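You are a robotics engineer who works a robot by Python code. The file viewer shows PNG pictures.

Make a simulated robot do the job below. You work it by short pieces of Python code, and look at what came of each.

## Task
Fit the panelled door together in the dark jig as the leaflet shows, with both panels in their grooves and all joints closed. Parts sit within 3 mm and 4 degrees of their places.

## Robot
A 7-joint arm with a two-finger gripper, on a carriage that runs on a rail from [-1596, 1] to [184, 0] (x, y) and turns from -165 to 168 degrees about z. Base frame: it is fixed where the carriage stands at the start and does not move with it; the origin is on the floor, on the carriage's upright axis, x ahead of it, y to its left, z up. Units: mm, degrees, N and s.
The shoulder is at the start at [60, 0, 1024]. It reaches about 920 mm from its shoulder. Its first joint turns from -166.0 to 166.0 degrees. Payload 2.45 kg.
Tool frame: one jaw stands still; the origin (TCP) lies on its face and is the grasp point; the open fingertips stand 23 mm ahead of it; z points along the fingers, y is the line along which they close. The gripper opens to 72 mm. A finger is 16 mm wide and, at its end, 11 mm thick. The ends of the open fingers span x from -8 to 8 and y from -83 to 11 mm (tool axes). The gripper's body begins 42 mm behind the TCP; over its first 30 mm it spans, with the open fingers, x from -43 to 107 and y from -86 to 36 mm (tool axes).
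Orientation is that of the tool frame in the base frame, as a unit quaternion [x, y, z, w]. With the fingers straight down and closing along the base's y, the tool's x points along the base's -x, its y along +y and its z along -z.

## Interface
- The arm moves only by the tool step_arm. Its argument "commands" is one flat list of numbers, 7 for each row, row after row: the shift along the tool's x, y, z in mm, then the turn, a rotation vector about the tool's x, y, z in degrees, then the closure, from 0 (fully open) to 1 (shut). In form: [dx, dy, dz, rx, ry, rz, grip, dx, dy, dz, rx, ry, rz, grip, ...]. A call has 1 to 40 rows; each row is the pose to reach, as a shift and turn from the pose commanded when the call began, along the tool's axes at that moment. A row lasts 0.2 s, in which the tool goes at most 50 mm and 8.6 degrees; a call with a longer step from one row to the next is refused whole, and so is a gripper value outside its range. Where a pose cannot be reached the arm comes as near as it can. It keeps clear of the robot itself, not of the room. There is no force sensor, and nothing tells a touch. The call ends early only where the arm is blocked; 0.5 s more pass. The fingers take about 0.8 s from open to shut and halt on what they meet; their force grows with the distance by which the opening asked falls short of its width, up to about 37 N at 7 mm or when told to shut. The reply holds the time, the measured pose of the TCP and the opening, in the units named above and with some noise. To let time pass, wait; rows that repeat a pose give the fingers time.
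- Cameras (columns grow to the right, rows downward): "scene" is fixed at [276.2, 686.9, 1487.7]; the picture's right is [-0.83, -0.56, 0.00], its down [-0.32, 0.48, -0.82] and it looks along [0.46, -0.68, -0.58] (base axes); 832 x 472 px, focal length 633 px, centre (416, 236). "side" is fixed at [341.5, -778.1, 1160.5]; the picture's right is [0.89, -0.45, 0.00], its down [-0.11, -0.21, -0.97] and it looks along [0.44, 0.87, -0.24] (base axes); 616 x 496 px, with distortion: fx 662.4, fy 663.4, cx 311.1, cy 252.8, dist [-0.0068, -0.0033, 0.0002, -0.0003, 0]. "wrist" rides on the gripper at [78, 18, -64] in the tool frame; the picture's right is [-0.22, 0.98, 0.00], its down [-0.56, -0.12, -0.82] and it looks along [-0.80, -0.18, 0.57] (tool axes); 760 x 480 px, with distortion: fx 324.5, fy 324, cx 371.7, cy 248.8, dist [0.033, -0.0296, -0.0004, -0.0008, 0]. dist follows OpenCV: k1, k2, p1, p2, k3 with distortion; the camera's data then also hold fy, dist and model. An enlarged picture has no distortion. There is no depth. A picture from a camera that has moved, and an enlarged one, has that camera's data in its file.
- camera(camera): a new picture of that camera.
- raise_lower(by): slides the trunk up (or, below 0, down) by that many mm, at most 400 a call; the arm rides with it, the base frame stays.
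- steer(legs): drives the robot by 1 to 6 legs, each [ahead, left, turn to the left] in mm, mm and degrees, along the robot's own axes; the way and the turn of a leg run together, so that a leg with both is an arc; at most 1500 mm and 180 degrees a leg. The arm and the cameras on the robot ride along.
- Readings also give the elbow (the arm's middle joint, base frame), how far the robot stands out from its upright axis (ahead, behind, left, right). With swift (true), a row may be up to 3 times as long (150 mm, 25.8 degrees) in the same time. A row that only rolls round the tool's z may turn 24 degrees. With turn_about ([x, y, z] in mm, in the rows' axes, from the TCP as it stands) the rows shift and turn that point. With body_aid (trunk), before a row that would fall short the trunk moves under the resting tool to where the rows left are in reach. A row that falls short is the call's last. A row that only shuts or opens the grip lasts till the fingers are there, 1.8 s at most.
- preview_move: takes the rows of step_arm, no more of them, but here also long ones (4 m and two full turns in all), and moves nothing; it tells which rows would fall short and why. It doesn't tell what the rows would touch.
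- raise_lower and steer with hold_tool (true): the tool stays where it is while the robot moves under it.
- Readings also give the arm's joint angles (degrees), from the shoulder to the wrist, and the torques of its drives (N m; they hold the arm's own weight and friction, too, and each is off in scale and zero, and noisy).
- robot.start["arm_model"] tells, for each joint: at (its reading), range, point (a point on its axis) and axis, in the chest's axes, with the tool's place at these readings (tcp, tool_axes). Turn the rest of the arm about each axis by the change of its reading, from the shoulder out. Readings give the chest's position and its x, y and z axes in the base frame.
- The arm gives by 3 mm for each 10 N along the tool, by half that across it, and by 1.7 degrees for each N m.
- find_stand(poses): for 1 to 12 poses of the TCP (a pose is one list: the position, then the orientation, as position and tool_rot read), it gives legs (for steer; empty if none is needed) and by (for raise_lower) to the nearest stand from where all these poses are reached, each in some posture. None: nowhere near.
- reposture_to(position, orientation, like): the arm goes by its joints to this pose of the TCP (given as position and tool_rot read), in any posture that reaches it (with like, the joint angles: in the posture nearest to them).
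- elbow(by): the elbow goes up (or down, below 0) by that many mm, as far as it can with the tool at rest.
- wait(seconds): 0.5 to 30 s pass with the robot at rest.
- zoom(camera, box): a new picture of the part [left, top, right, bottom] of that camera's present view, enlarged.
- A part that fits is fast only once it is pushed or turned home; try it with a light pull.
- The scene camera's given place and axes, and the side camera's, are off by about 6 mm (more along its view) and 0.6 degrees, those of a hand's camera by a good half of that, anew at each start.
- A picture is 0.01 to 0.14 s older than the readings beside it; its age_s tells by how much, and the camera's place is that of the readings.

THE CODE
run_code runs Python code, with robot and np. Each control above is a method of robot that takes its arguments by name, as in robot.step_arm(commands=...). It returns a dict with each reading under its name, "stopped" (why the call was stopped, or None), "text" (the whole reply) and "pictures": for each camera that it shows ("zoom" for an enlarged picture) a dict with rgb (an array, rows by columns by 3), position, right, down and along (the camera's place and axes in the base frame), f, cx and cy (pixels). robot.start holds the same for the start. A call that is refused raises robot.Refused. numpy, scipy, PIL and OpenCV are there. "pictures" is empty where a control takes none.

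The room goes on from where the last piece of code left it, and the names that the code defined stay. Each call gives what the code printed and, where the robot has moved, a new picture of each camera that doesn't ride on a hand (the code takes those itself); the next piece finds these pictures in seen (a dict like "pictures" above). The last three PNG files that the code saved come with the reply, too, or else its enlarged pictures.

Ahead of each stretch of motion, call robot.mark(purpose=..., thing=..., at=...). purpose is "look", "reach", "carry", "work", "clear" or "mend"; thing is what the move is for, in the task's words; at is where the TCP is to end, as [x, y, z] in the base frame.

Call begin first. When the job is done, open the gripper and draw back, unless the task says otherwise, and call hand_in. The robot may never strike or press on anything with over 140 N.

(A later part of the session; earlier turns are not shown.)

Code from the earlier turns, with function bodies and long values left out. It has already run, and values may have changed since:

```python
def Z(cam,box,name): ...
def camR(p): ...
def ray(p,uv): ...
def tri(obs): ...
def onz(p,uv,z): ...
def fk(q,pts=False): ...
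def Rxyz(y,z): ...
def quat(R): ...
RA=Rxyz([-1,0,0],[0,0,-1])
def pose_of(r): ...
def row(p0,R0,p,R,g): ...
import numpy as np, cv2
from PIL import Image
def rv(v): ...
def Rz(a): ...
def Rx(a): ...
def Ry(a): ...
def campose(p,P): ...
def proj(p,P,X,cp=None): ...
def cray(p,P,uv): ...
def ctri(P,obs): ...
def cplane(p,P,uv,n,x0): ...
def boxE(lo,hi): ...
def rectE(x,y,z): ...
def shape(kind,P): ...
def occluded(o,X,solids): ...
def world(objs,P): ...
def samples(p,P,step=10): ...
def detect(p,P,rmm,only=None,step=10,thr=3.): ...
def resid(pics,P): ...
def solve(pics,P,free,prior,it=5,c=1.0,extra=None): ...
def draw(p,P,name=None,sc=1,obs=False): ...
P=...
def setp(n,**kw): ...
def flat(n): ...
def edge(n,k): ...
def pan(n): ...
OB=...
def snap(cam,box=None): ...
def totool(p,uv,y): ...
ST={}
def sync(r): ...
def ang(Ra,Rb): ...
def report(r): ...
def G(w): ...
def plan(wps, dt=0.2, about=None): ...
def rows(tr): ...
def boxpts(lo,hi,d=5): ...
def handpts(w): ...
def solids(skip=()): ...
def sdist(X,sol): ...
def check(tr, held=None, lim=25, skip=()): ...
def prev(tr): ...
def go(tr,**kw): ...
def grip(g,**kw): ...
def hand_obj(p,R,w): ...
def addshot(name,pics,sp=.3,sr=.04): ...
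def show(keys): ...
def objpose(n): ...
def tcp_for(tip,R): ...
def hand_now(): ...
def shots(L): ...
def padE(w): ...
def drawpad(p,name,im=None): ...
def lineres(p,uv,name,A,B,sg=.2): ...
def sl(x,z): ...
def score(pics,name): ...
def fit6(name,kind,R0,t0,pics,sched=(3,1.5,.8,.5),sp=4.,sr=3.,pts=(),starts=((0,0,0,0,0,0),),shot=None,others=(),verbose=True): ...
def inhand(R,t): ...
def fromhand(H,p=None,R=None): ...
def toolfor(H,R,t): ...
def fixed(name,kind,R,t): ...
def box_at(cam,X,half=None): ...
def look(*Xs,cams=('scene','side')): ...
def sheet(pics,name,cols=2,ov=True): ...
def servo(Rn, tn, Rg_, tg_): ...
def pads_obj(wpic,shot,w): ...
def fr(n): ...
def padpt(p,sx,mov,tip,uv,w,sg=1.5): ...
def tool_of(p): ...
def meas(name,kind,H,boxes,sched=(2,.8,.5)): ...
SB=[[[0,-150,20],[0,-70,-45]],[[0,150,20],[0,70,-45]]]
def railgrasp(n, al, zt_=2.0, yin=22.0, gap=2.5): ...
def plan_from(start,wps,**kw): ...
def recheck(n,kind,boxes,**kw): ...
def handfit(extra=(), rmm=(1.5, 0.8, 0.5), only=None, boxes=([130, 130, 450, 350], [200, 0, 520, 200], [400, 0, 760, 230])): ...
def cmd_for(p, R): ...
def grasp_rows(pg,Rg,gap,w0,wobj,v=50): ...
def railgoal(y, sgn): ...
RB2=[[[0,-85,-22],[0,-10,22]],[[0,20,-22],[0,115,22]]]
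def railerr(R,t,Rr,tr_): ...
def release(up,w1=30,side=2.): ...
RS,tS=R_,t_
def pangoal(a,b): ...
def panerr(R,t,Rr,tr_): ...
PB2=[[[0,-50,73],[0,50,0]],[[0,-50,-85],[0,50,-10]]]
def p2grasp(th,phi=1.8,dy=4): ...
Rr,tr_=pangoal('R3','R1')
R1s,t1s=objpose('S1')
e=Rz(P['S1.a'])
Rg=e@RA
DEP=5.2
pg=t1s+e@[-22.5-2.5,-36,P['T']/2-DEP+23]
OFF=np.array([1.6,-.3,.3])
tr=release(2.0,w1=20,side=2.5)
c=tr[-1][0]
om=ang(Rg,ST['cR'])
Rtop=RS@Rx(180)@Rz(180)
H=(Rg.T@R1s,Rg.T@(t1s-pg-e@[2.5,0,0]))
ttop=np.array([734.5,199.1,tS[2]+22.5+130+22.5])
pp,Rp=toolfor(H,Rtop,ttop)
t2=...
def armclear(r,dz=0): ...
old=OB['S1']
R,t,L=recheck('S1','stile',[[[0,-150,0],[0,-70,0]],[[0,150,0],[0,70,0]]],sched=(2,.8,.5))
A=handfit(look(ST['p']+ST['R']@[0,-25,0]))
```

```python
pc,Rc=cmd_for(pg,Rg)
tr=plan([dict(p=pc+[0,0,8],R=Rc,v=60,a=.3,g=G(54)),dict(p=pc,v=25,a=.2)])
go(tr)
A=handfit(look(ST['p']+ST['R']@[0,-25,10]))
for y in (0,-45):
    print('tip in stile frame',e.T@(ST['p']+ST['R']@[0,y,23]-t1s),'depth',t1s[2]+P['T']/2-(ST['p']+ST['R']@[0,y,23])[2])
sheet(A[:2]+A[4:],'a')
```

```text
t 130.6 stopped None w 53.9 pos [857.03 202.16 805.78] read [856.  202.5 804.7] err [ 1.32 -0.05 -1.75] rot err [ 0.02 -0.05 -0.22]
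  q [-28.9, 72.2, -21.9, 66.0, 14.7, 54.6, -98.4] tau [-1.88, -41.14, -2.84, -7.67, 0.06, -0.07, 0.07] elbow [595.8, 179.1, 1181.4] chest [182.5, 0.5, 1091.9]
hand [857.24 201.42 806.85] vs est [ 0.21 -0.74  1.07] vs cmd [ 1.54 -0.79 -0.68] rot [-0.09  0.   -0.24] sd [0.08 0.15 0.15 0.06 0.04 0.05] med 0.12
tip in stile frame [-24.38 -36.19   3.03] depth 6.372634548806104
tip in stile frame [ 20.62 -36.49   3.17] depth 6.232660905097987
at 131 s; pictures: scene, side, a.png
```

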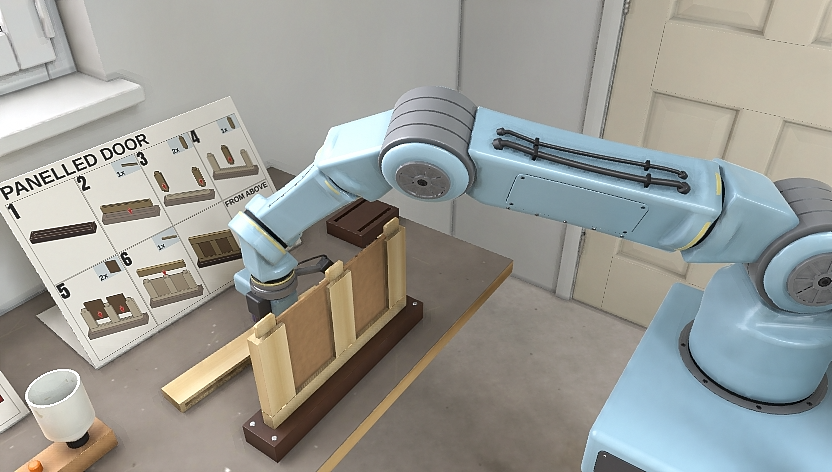

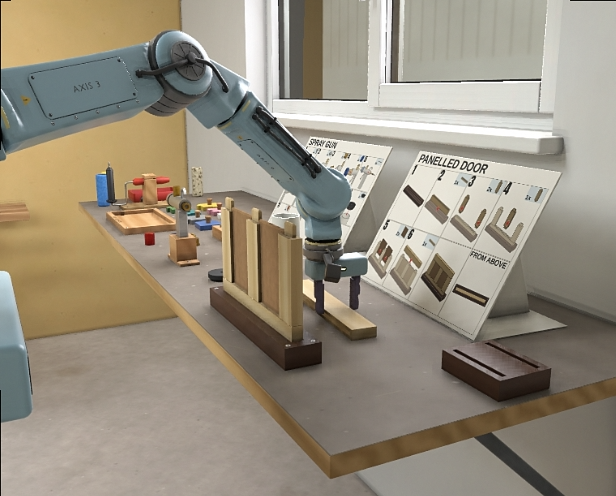

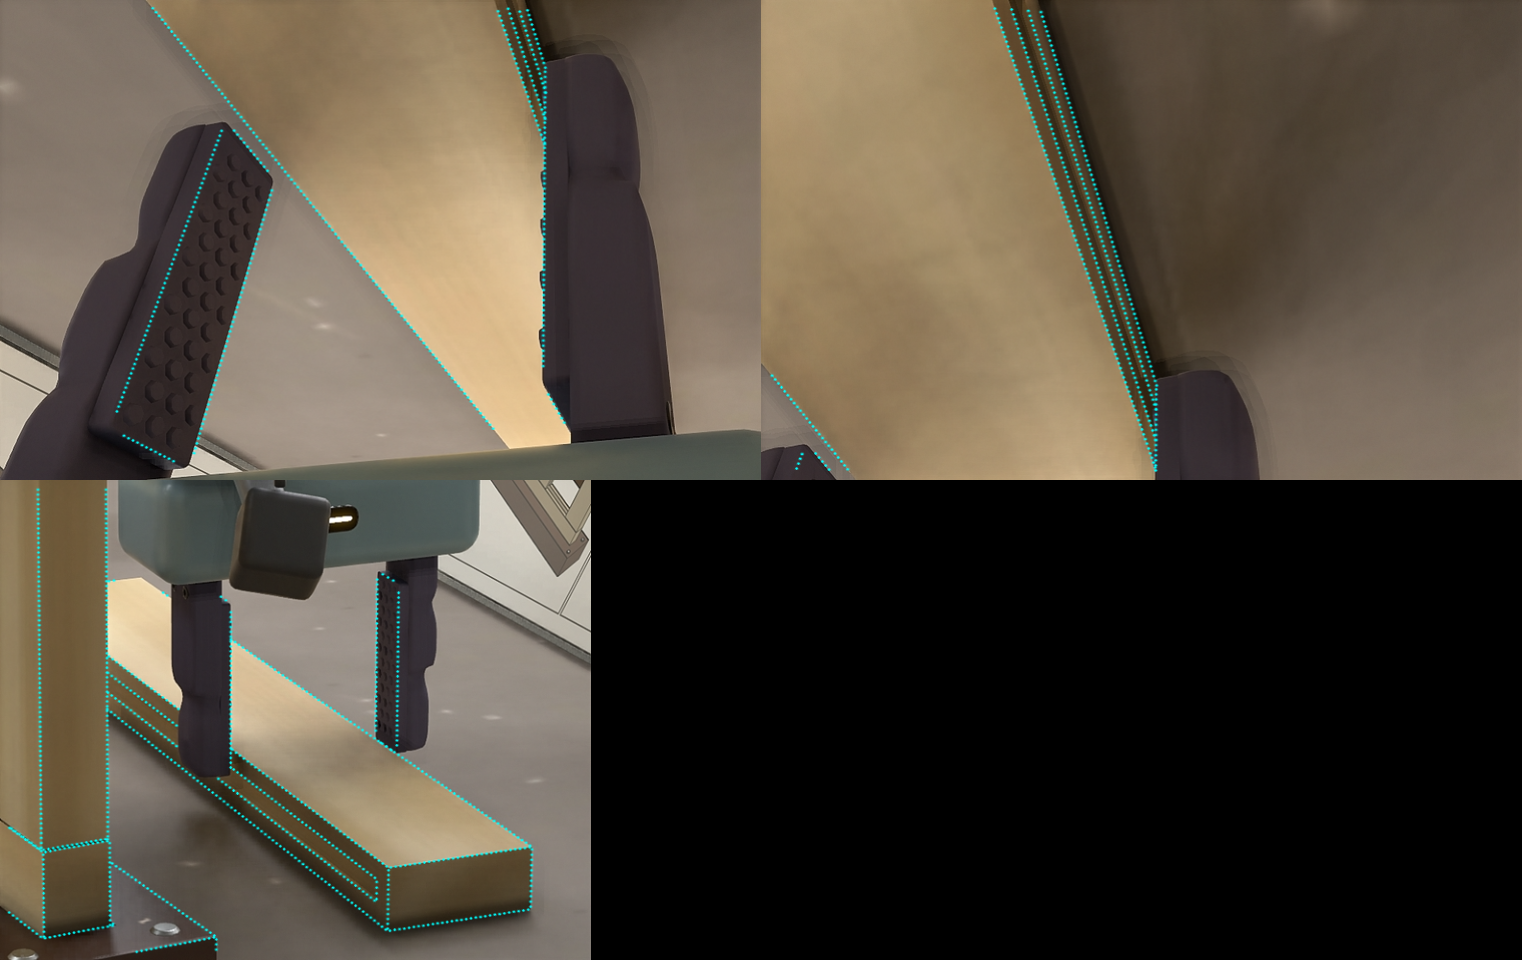

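```python
c=ST['cp']+e@[1.8,0,1.35];Rc=Rz(.1)@ST['cR']
tr=[(ST['cp']+e@[.9,0,1.35],Rc,G(51)),(c,Rc,G(48)),(c,Rc,G(42)),(c,Rc,G(33)),(c,Rc,G(33))]
go(tr)
R,t,L=recheck('S1','stile',[[[0,-150,0],[0,-70,0]],[[0,150,0],[0,70,0]]],sched=(2,.8,.5))
A=handfit(look(ST['p']+ST['R']@[0,-25,10]));H=inhand(R,t);print(H,'depth',23-(H[1][2]-P['T']/2))
sheet(A[:2]+A[4:],'a')
```

```text
t 132.0 stopped None w 43.8 pos [859.25 202.03 808.55] read [858.2 201.8 807.6] err [ 1.75 -0.02 -0.34] rot err [ 0.02 -0.08  0.21]
  q [-28.7, 72.1, -21.8, 65.6, 14.3, 55.0, -98.8] tau [-2.2, -40.43, -2.93, -7.56, 0.0, -0.08, 0.12] elbow [596.6, 175.1, 1183.5] chest [182.4, 0.5, 1091.9]
S1 score 0.94 med 0.09 t [883.9  235.67 780.84] shift [-0.77  0.25  0.01  0.02 -0.02  0.22] sd [0.06 0.06 0.06 0.03 0.08 0.03]
  moved [-0.77  0.25  0.01] [ 0.02 -0.02  0.22]
hand [858.93 201.39 808.68] vs est [-0.31 -0.64  0.14] vs cmd [ 1.44 -0.67 -0.21] rot [-0.08 -0.02  0.05] sd [0.08 0.14 0.13 0.06 0.04 0.05] med 0.17
(array([[-0., -1.,  0.],
       [-0.,  0.,  1.],
       [-1.,  0., -0.]]), array([-36.24, -21.89,  27.94])) depth 4.461521637037876
at 132 s; pictures: scene, side, a.png
```

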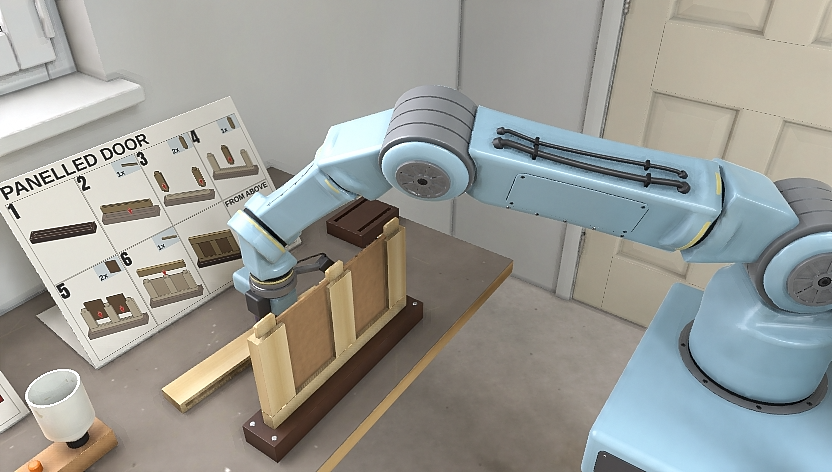

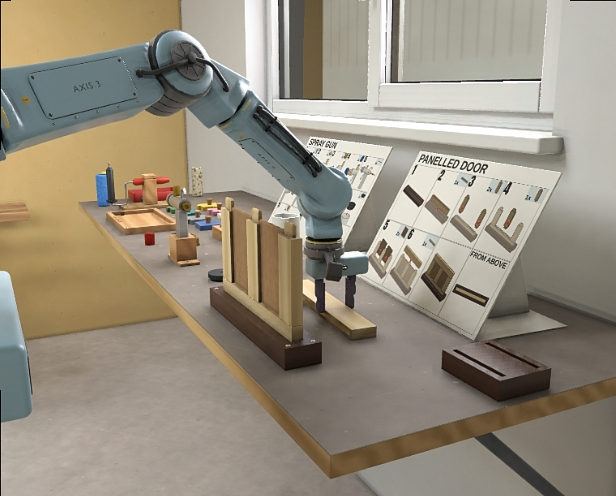

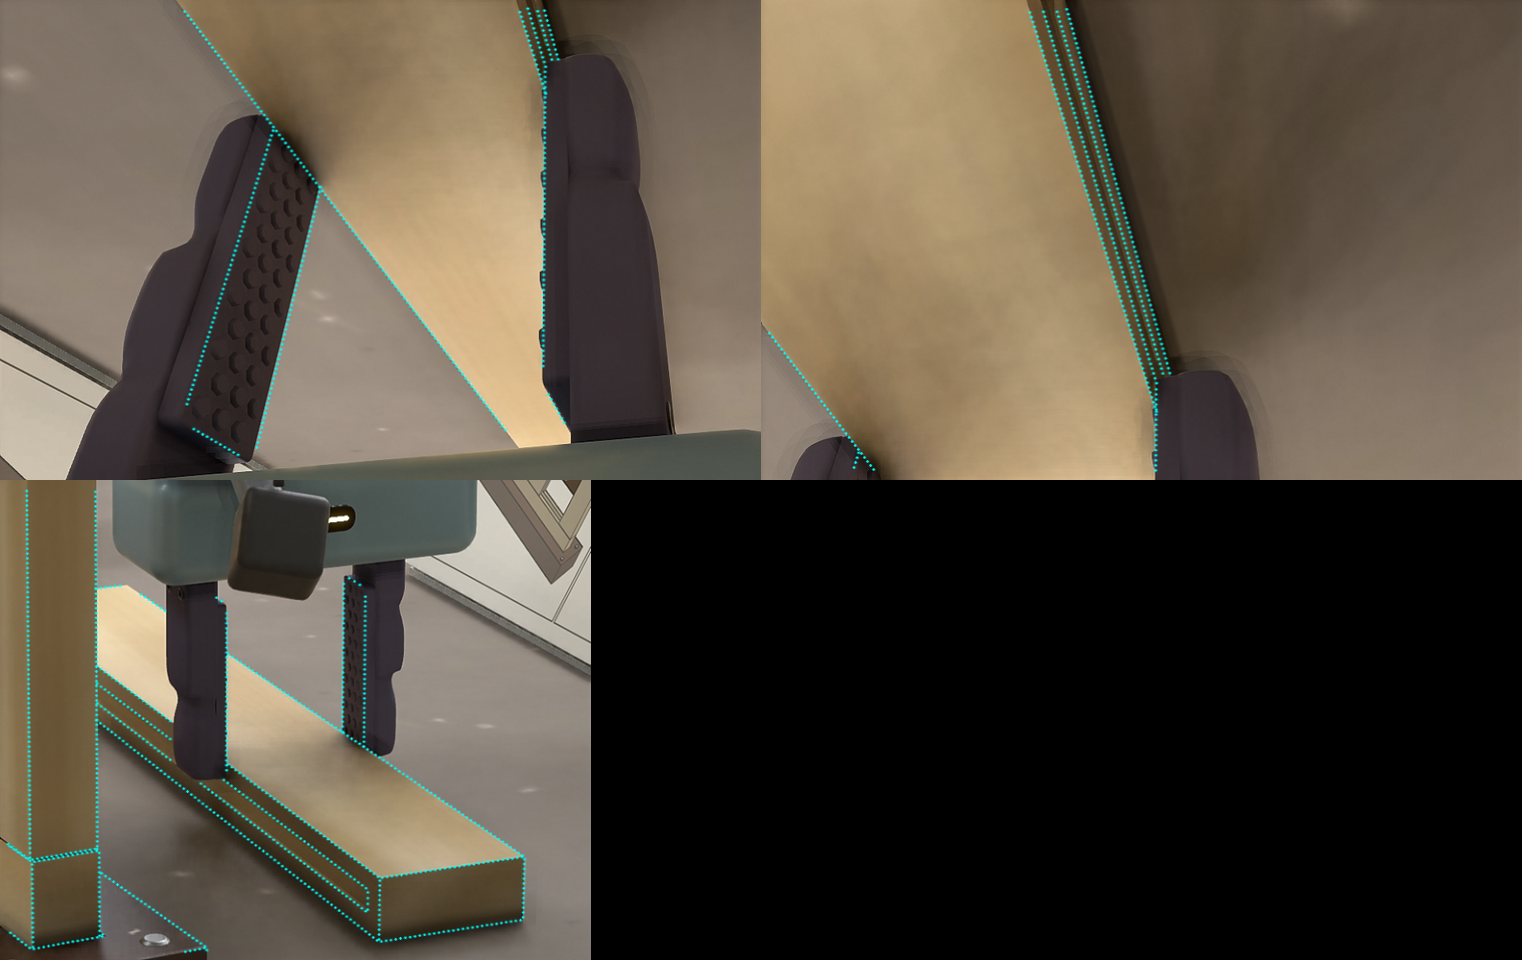

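```python
pp,Rp=toolfor(H,Rtop,ttop)
robot.mark(purpose='carry',thing='top stile',at=list(map(float,pp)))
tr=plan([dict(p=ST['cp']+[0,0,14],v=35,a=.3)])
go(tr)
R,t,L=meas('S1','stile',H,[[[0,-150,0],[0,-70,0]],[[0,150,0],[0,70,0]]],sched=(3,1.5,.8,.5))
A=handfit(look(ST['p']+ST['R']@[0,-25,10]));H2=inhand(R,t);print(H2,'depth',23-(H2[1][2]-P['T']/2),'slip',ang(H2[0],H[0]))
sheet(L,'a')
```

```text
t 133.2 stopped None w 43.8 pos [858.7  201.67 823.43] read [857.5 200.6 822.8] err [ 1.2  -0.39  0.54] rot err [ 0.02 -0.01  0.14]
  q [-28.9, 70.5, -22.0, 66.4, 13.5, 56.0, -98.8] tau [-2.07, -41.52, -3.01, -7.79, 0.0, 0.06, 0.06] elbow [595.2, 176.9, 1195.4] chest [182.5, 0.5, 1091.9]
S1 score 0.93 med 0.10 t [883.77 235.63 795.3 ] shift [ 0.16 -0.4  -0.34 -0.17  0.15 -0.08] sd [0.05 0.05 0.05 0.02 0.07 0.02]
hand [858.94 201.6  823.23] vs est [ 0.24 -0.07 -0.2 ] vs cmd [ 1.44 -0.46  0.34] rot [-0.06  0.14  0.03] sd [0.07 0.11 0.06 0.06 0.03 0.03] med 0.24
(array([[-0., -1.,  0.],
       [-0.,  0.,  1.],
       [-1.,  0., -0.]]), array([-35.99, -21.83,  27.97])) depth 4.432851899781596 slip [ 0.    0.09 -0.03]
at 133 s; pictures: scene, side, a.png
```

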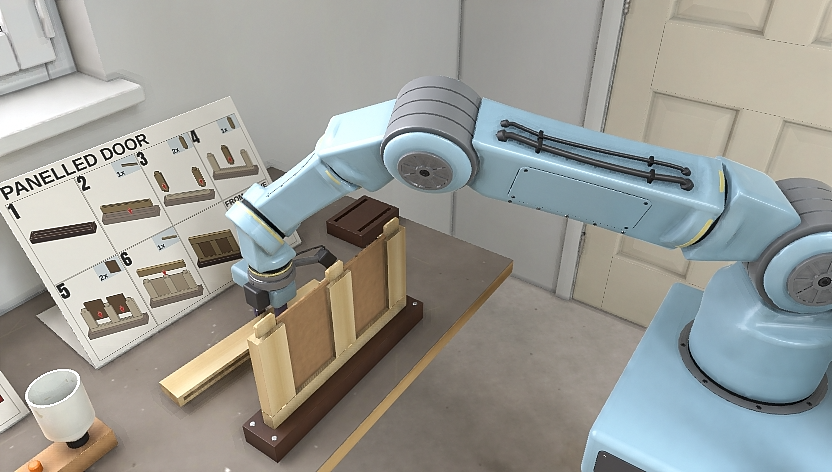

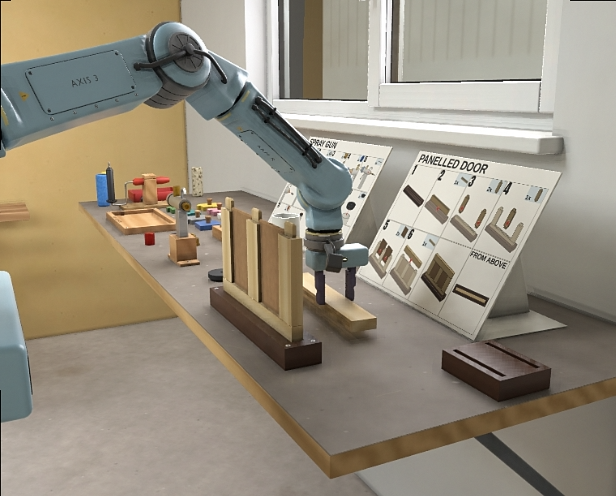

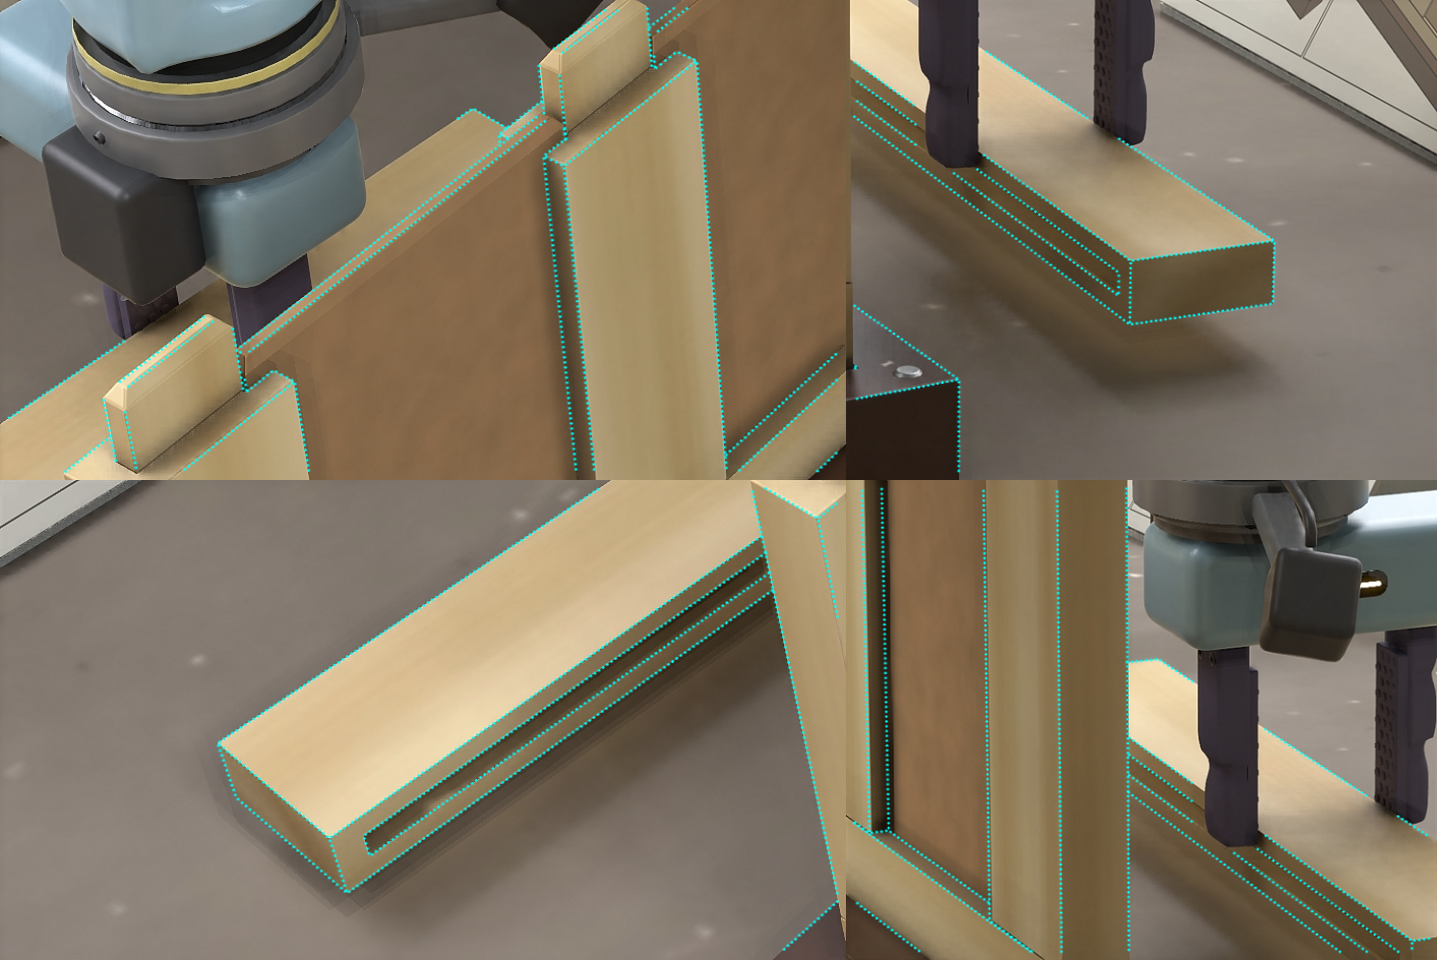

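```python
H=H2
tops={}
for n,k in (('R1','rail'),('R3','mrail'),('R2','rail')):
    R_,t_,L2=recheck(n,k,RB2,sched=(1.5,.8,.5));tops[n]=t_-R_[:,1]*82;print(n,tops[n],ang(R_,railgoal(0,-1 if n=='R2' else 1)[0]))
R_,t_,_=recheck('S2','stile',SB,sched=(1.5,.8,.5))
T3=np.array([tops[n] for n in('R1','R3','R2')]);off=np.array([-127.5,0,127.5])
b1,b0=np.polyfit(off,T3[:,0],1);yc=np.mean(T3[:,1]-off);print(b0,np.degrees(-b1),yc,T3[:,1]-off-yc,T3[:,0]-b0-b1*off)
Rtop=Rz(np.degrees(-b1))@Rx(180)@Rz(180);ttop=np.array([b0,yc,np.mean(T3[:,2])-17+22.5]);print(ttop)
pp,Rp=toolfor(H,Rtop,ttop+[0,0,26]);pp,Rp=cmd_for(pp,Rp);print(pp)
om=ang(Rp,ST['cR']);R0_=ST['cR']
tr=plan([dict(p=[862,198,990],R=rv(om*.12)@R0_,v=150,a=.6),dict(p=[775,175,1050],R=rv(om*.55)@R0_,v=130,w=30,a=.6),dict(p=pp+[0,0,32],R=Rp,v=110,w=30,a=.5),dict(p=pp,v=45,a=.4)])
check([(p+ST['p']-ST['cp'],R,g) for p,R,g in tr[1:]],held=('S1','stile',H[0],H[1],44),lim=45);prev(tr)
```

```text
R1 score 0.93 med 0.17 t [734.73  71.95 893.38] shift [ 0.48  0.03 -0.01  0.03 -0.03 -0.76] sd [0.02 0.04 0.03 0.04 0.02 0.06]
  moved [ 0.48  0.03 -0.01] [ 0.03 -0.03 -0.76]
R1 [734.65  71.91 975.38] [-0.03  0.03 -0.85]
R3 score 0.83 med 0.27 t [734.88 199.29 893.44] shift [ 0.28 -0.15  0.02 -0.03 -0.04  0.63] sd [0.02 0.04 0.04 0.04 0.02 0.06]
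  moved [ 0.28 -0.15  0.02] [-0.03 -0.04  0.63]
R3 [734.76 199.28 975.44] [-0.05 -0.    0.22]
R2 score 0.91 med 0.10 t [735.13 326.22 893.51] shift [ 0.27  0.01  0.03  0.05 -0.04  0.21] sd [0.02 0.03 0.04 0.03 0.02 0.06]
  moved [0.27 0.01 0.03] [ 0.05 -0.04  0.21]
R2 [735.07 326.21 975.51] [-0.05  0.04  0.13]
S2 score 0.94 med 0.14 t [734.6  199.04 805.74] shift [ 0.07  0.   -0.06  0.    0.1  -0.03] sd [0.06 0.06 0.07 0.03 0.19 0.02]
  moved [ 0.07  0.   -0.06] [ 0.    0.1  -0.03]
734.8284666926357 -0.09391424686987941 199.13201450199645 [ 0.28  0.15 -0.43] [ 0.03 -0.07  0.03]
[734.83 199.13 980.94]
[705.49 163.68 984.54]
24 rows; clearances {('held', 'table'): (34.2, 0), ('fix', 'R3'): (13.6, 22), ('held', 'R1'): (6.1, 23), ('held', 'R2'): (6.1, 23), ('held', 'R3'): (6.1, 23), ('fix', 'P2'): (9.7, 23), ('held', 'P1'): (19.7, 23), ('held', 'P2'): (19.7, 23)}
preview: every row is in reach
at 133 s; pictures: scene, side, 588_zoom.png, 589_zoom.png, 590_zoom.png
```

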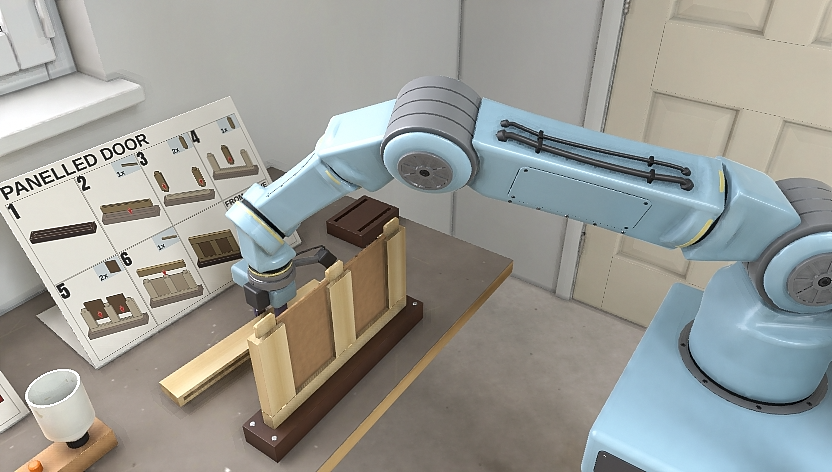

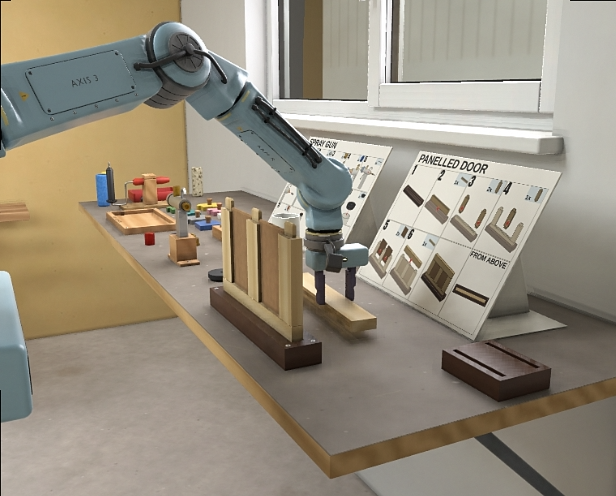

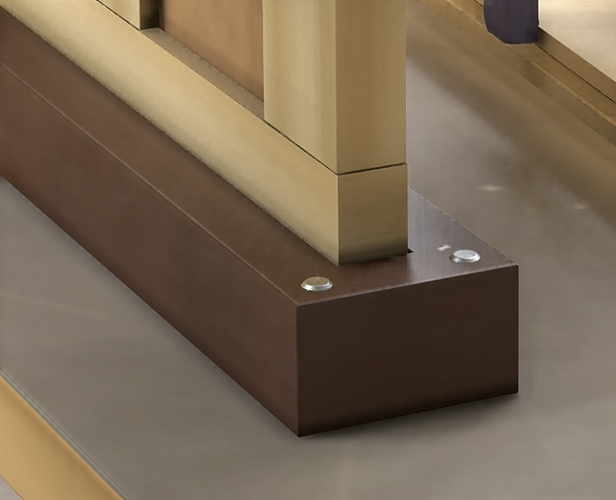

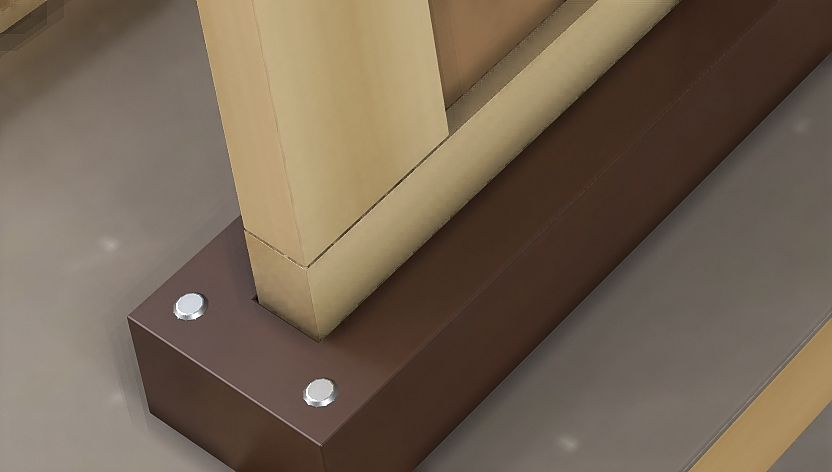

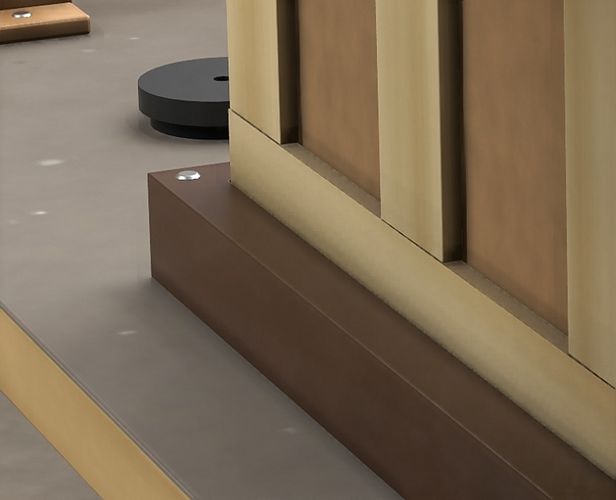

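```python
go(tr)
TB=[[[0,-150,-22],[0,-80,50]],[[0,150,-22],[0,80,50]]]
R,t,L=meas('S1','stile',H,TB,sched=(4,2,1,.5))
def toperr(R,t):
    print('rot',ang(R,Rtop),'ends (groove edge):',[np.round(t+R@[0,y,22.5]-(ttop+Rtop@[0,y,22.5]),2) for y in(-127.5,127.5)])
toperr(R,t)
L+=shots([('wrist',None)]);sheet(L,'a')
```

```text
t 138.6 stopped None w 43.8 pos [706.14 163.67 985.28] read [706.4 163.8 983.6] err [ 0.64 -0.01  0.74] rot err [-0.11  0.32  0.01]
  q [-52.8, 57.1, -26.2, 137.3, 67.6, -104.5, -32.7] tau [-2.34, -27.71, -3.5, -3.43, 0.45, -0.47, 0.03] elbow [473.4, 277.4, 1284.8] chest [182.5, 0.5, 1092.7]
S1 score 0.96 med 0.09 t [ 735.39  198.95 1007.62] shift [ 1.34 -0.7   0.41  0.15 -0.05 -0.13] sd [0.05 0.06 0.04 0.02 0.08 0.02]
rot [ 0.07  0.14 -0.05] ends (groove edge): [array([ 0.4 , -0.15, 26.52]), array([ 0.62, -0.15, 26.83])]
at 139 s; pictures: scene, side, a.png
```

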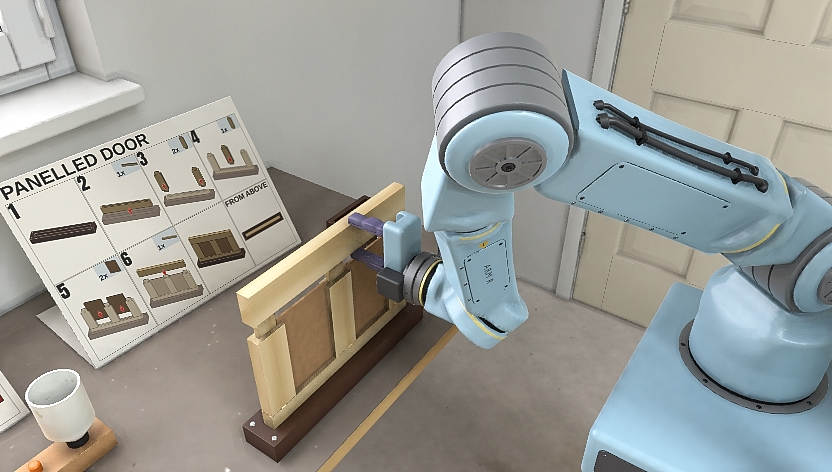

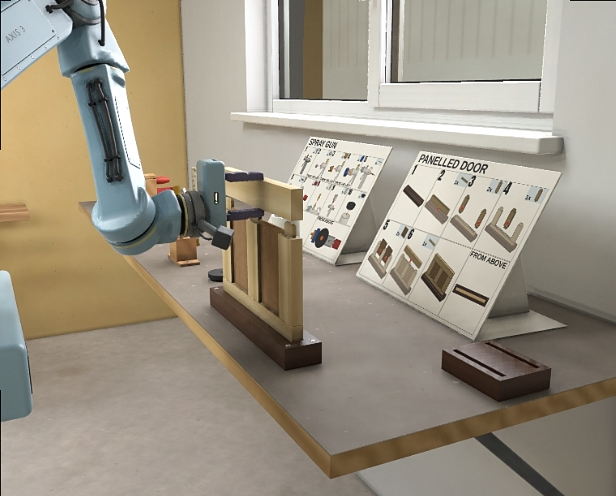

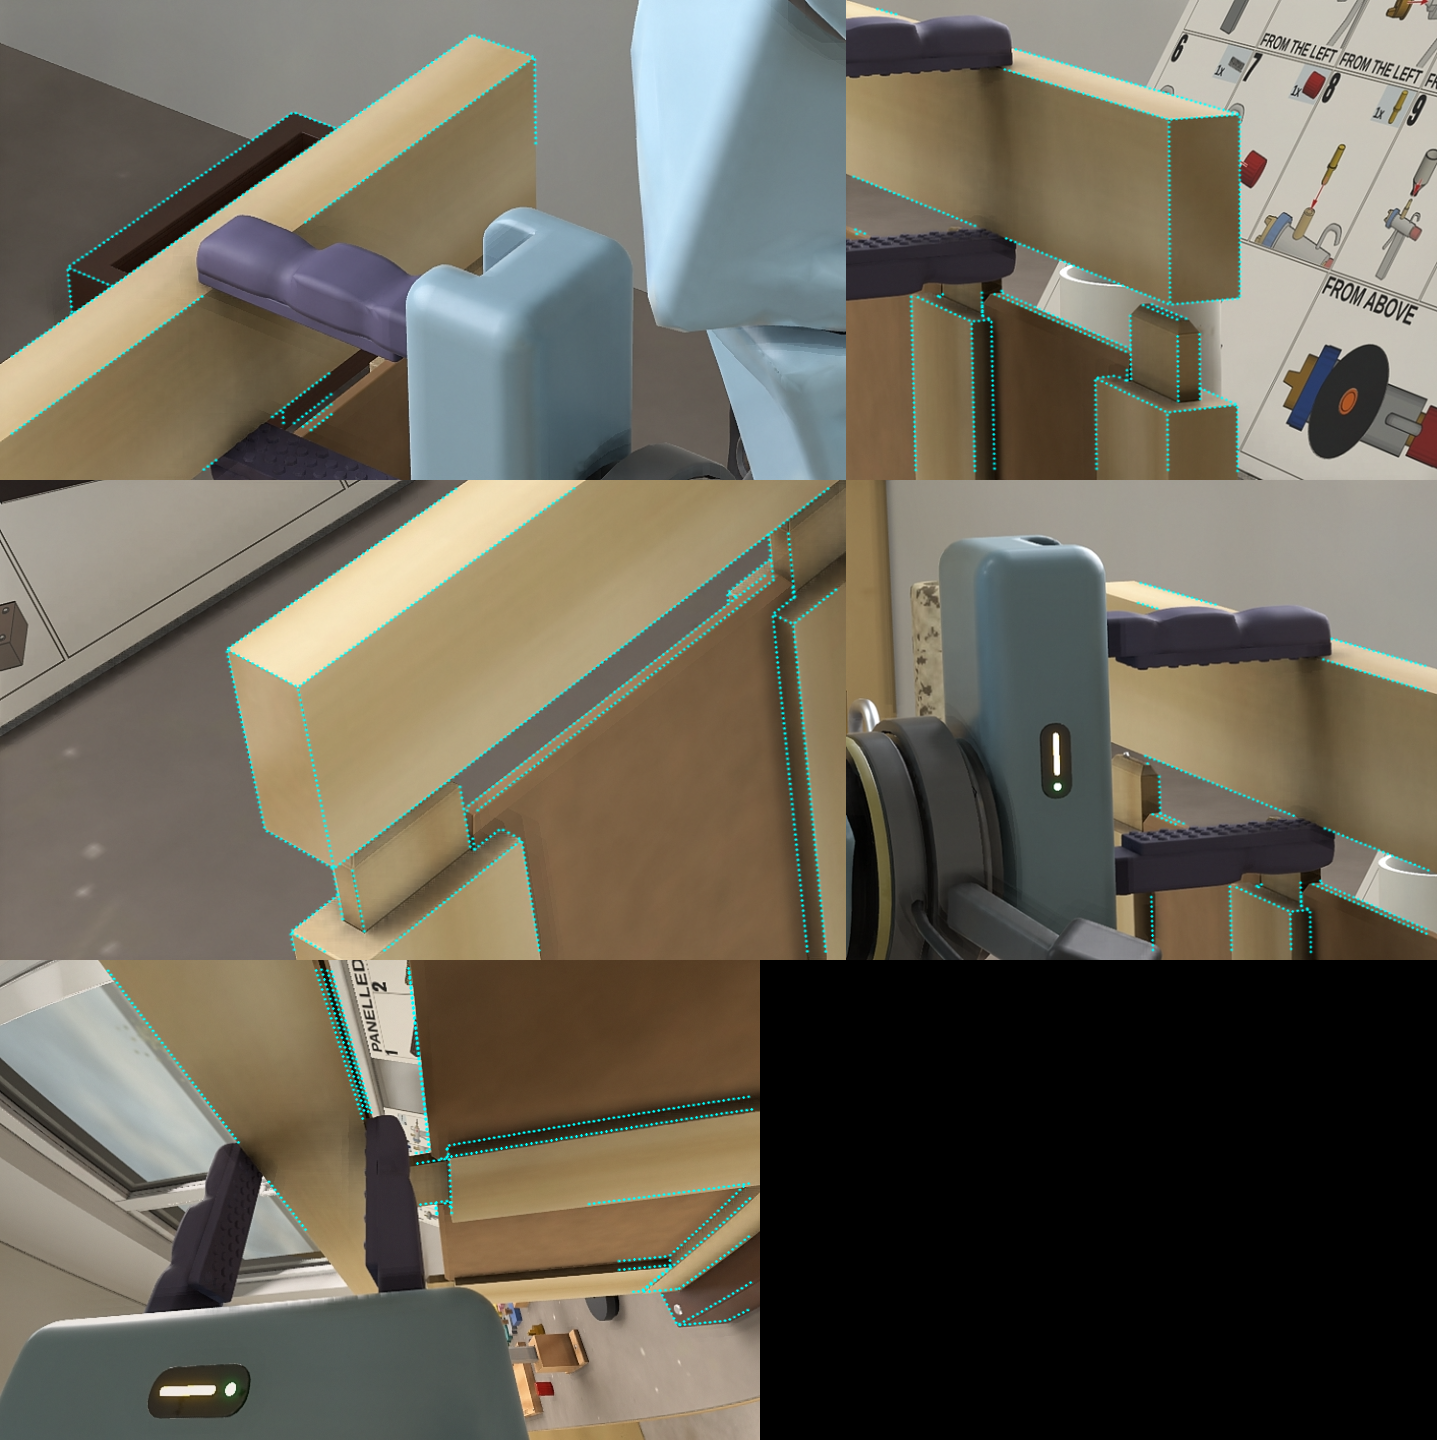

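```python
H=inhand(R,t);pp,Rp=servo(R,t,Rtop,ttop)
tr=plan([dict(p=pp+[0,0,22],R=Rp,v=16,a=.2),dict(p=pp+[0,0,11],v=14,a=.2)])
go(tr)
R,t,L=meas('S1','stile',H,TB,sched=(2,1,.5));toperr(R,t)
sheet(L[1:3],'a',ov=False)
```

```text
t 140.2 stopped None w 43.8 pos [705.77 163.47 969.41] read [706.  164.4 967.7] err [ 0.76 -0.34  0.57] rot err [ 0.22  0.01 -0.06]
  q [-52.3, 59.7, -25.2, 136.4, 69.7, -106.7, -30.5] tau [-2.71, -28.3, -3.78, -2.97, 0.52, -0.59, 0.12] elbow [479.4, 283.0, 1266.8] chest [181.8, -0.9, 1092.6]
S1 score 0.91 med 0.15 t [734.93 199.1  991.96] shift [ 0.07  0.46 -0.16 -0.06  0.16 -0.03] sd [0.05 0.06 0.04 0.02 0.08 0.02]
rot [ 0.27 -0.15 -0.1 ] ends (groove edge): [array([-0.06,  0.07, 10.42]), array([ 0.38,  0.07, 11.63])]
at 140 s; pictures: scene, side, a.png
```

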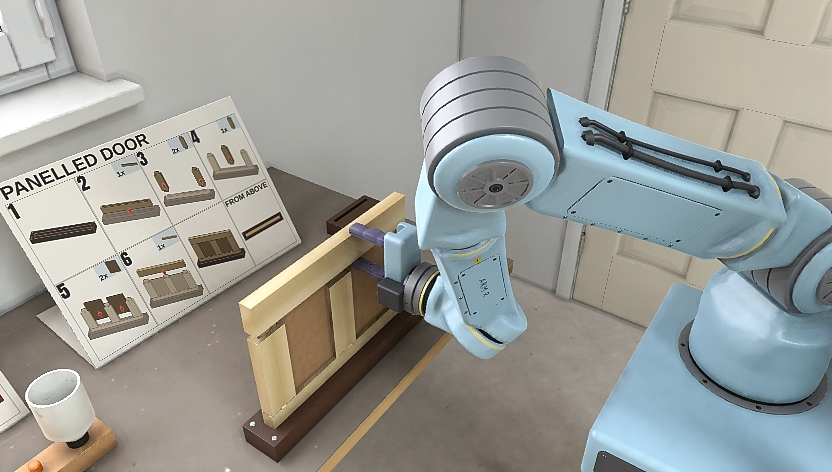

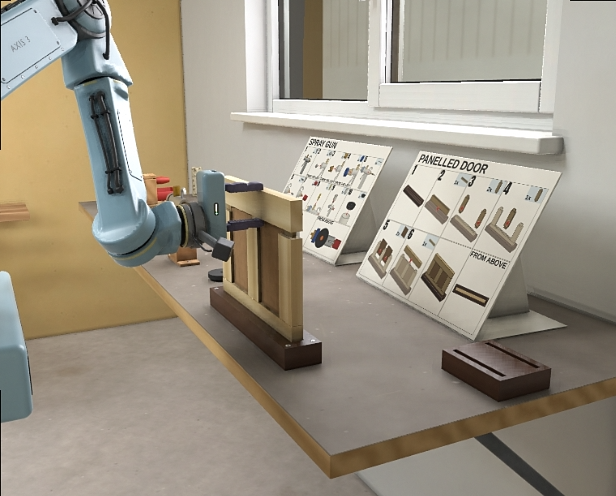

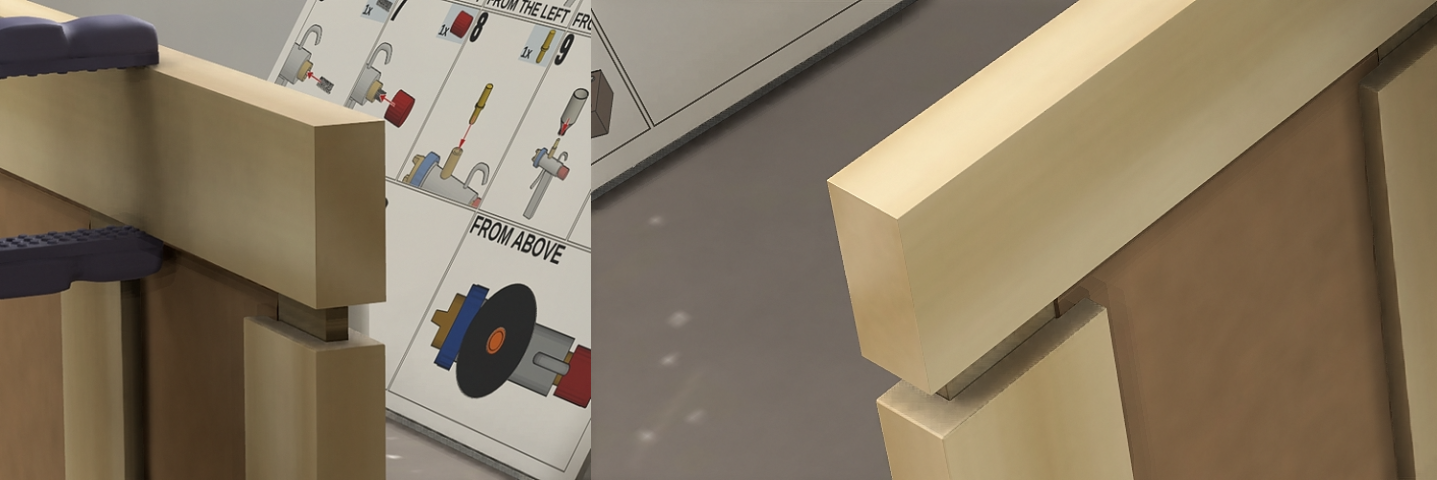

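```python
H=inhand(R,t);pp,Rp=servo(R,t,Rx(.1)@Rtop,ttop)
robot.mark(purpose='work',thing='top stile',at=list(map(float,pp)))
tr=plan([dict(p=pp+[0,0,7],R=Rp,v=14,a=.2),dict(p=pp+[0,0,-2.6],v=12,a=.2)])
go(tr)
R,t,L=meas('S1','stile',H,TB,sched=(2,1,.5));toperr(R,t)
sheet(L[1:3],'a',ov=False)
```

```text
t 141.9 stopped None w 43.8 pos [705.59 164.45 958.29] read [706.1 164.8 957.1] err [0.67 0.73 2.88] rot err [ 0.07 -0.51 -0.2 ]
  q [-52.6, 62.0, -25.2, 135.5, 71.5, -107.8, -29.0] tau [-2.53, -22.53, -1.72, -2.51, -0.13, 0.54, 0.3] elbow [481.9, 287.2, 1252.7] chest [181.3, -1.1, 1092.7]
S1 score 0.95 med 0.09 t [734.31 199.42 980.89] shift [-0.31 -0.76  0.07  0.08 -0.12  0.03] sd [0.05 0.06 0.04 0.02 0.08 0.02]
rot [ 0.03 -0.64 -0.11] ends (groove edge): [array([-0.51,  0.3 , -0.11]), array([-0.01,  0.3 ,  0.02])]
at 142 s; pictures: scene, side, a.png
```

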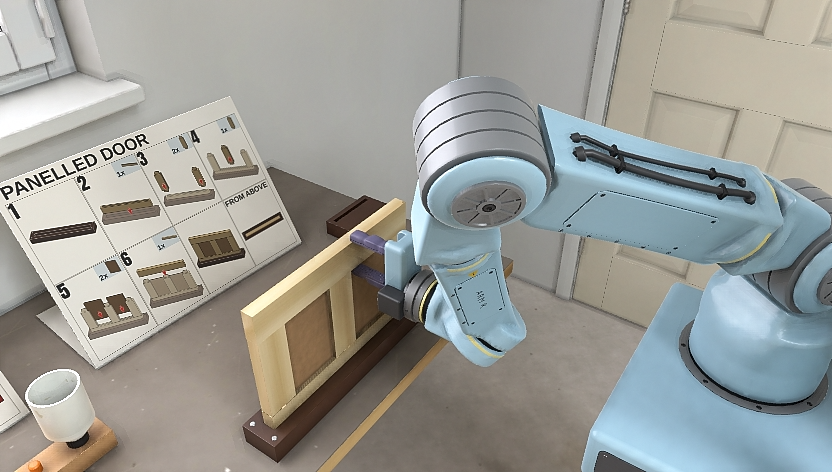

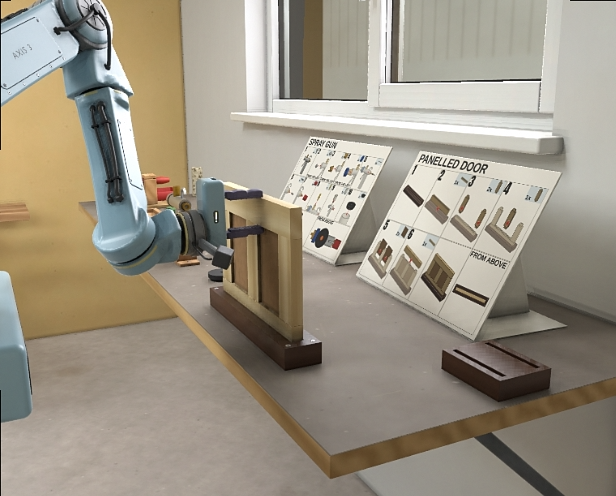

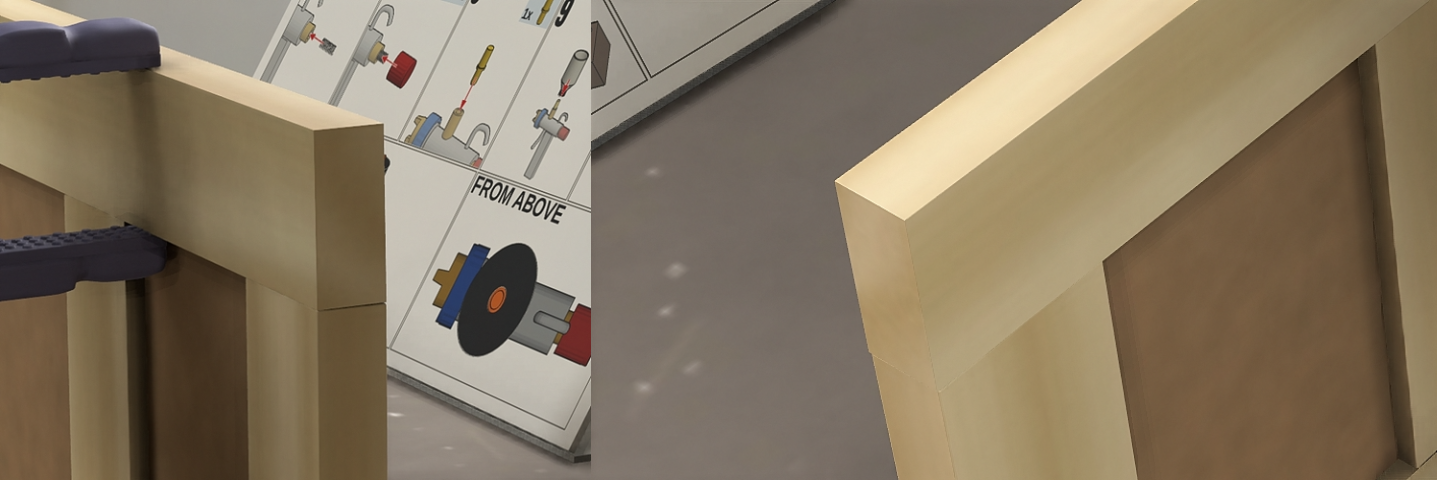

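```python
c=ST['cp'];Rc=ST['cR']
tr=[(c+[0,0,.6],Rc,G(47)),(c+[0,0,.4],Rc,G(55))]
tr+=plan_from(tr[-1],[dict(p=c+[-25,0,0],g=G(66),v=60,a=.3),dict(p=c+[-65,20,25],g=0,v=90,a=.4)])
prev(tr)
robot.mark(purpose='clear',thing='top stile',at=list(map(float,c+[-65,20,25])))
go(tr)
R,t,L=recheck('S1','stile',TB,sched=(1.5,.8,.5))
res={'S1':(R,t)}
res['S2']=recheck('S2','stile',SB,sched=(1.5,.8,.5))[:2]
for n,k in (('R1','rail'),('R3','mrail'),('R2','rail')): res[n]=recheck(n,k,RB2,sched=(1.5,.8,.5))[:2]
Rj,tj=objpose('J');z0=-22
nom={'S2':(Rj,[0,0,z0+22.5]),'S1':(Rj@Rx(180)@Rz(180),[0,0,z0+45+130+22.5])}
for n,y,s in (('R1',-127.5,1),('R3',0,1),('R2',127.5,-1)): nom[n]=(Rj@np.array([np.cross([0,0,-1],[0,s,0]),[0,0,-1],[0,s,0]],float).T,[0,y,z0+45+65])
for n,(R_,t_) in res.items(): print(n,'off',Rj.T@(t_-tj)-nom[n][1],'deg',ang(R_,nom[n][0]))
f1=snap('scene',[215,185,455,465]);f2=snap('side',[190,170,350,380]);f3=snap('wrist')
Image.fromarray(f1['rgb']).save('a.png');Image.fromarray(f2['rgb']).save('b.png');Image.fromarray(f3['rgb']).save('c.png')
```

```text
preview: every row is in reach
t 144.3 stopped None w 71.0 pos [640.52 183.86 981.44] read [641.1 184.  980.1] err [0.61 0.14 1.04] rot err [-0.18 -0.   -0.26]
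  q [-60.9, 58.3, -22.7, 144.1, 80.5, -109.9, -27.1] tau [-2.13, -26.13, -2.97, -2.4, 0.43, -0.3, 0.01] elbow [433.8, 311.4, 1277.2] chest [181.7, 0.1, 1095.3]
S1 score 0.94 med 0.12 t [734.7  199.1  980.86] shift [ 0.38 -0.32 -0.03 -0.02  0.67  0.11] sd [0.03 0.04 0.03 0.01 0.08 0.01]
  moved [ 0.38 -0.32 -0.03] [-0.02  0.67  0.11]
S2 score 0.93 med 0.14 t [734.62 199.04 805.77] shift [ 0.02 -0.    0.03  0.01 -0.05  0.  ] sd [0.06 0.07 0.07 0.03 0.2  0.02]
  moved [ 0.02 -0.    0.03] [ 0.01 -0.05  0.  ]
R1 score 0.95 med 0.15 t [734.67  71.92 893.44] shift [-0.05 -0.03  0.06 -0.03 -0.01  0.17] sd [0.02 0.05 0.04 0.06 0.04 0.08]
  moved [-0.05 -0.03  0.06] [-0.03 -0.01  0.17]
R3 score 0.87 med 0.17 t [734.83 199.3  893.56] shift [-0.06  0.01  0.13  0.03  0.05 -0.04] sd [0.03 0.04 0.05 0.06 0.03 0.07]
  moved [-0.06  0.01  0.13] [ 0.03  0.05 -0.04]
R2 score 0.92 med 0.09 t [735.2  326.22 893.48] shift [ 0.06  0.   -0.03  0.03  0.01 -0.04] sd [0.03 0.03 0.06 0.04 0.03 0.08]
  moved [ 0.06  0.   -0.03] [ 0.03  0.01 -0.04]
S1 off [-0.16  0.09  0.18] deg [ 0.01  0.03 -0.02]
S2 off [-0.24  0.02  0.09] deg [ 0.07 -0.03  0.04]
R1 off [-0.01  0.4   0.26] deg [-0.01 -0.06 -0.62]
R3 off [-0.03  0.28  0.38] deg [ 0.03 -0.04  0.24]
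R2 off [ 0.17 -0.29  0.3 ] deg [ 0.05 -0.04  0.15]
at 144 s; pictures: scene, side, a.png, b.png, c.png
```

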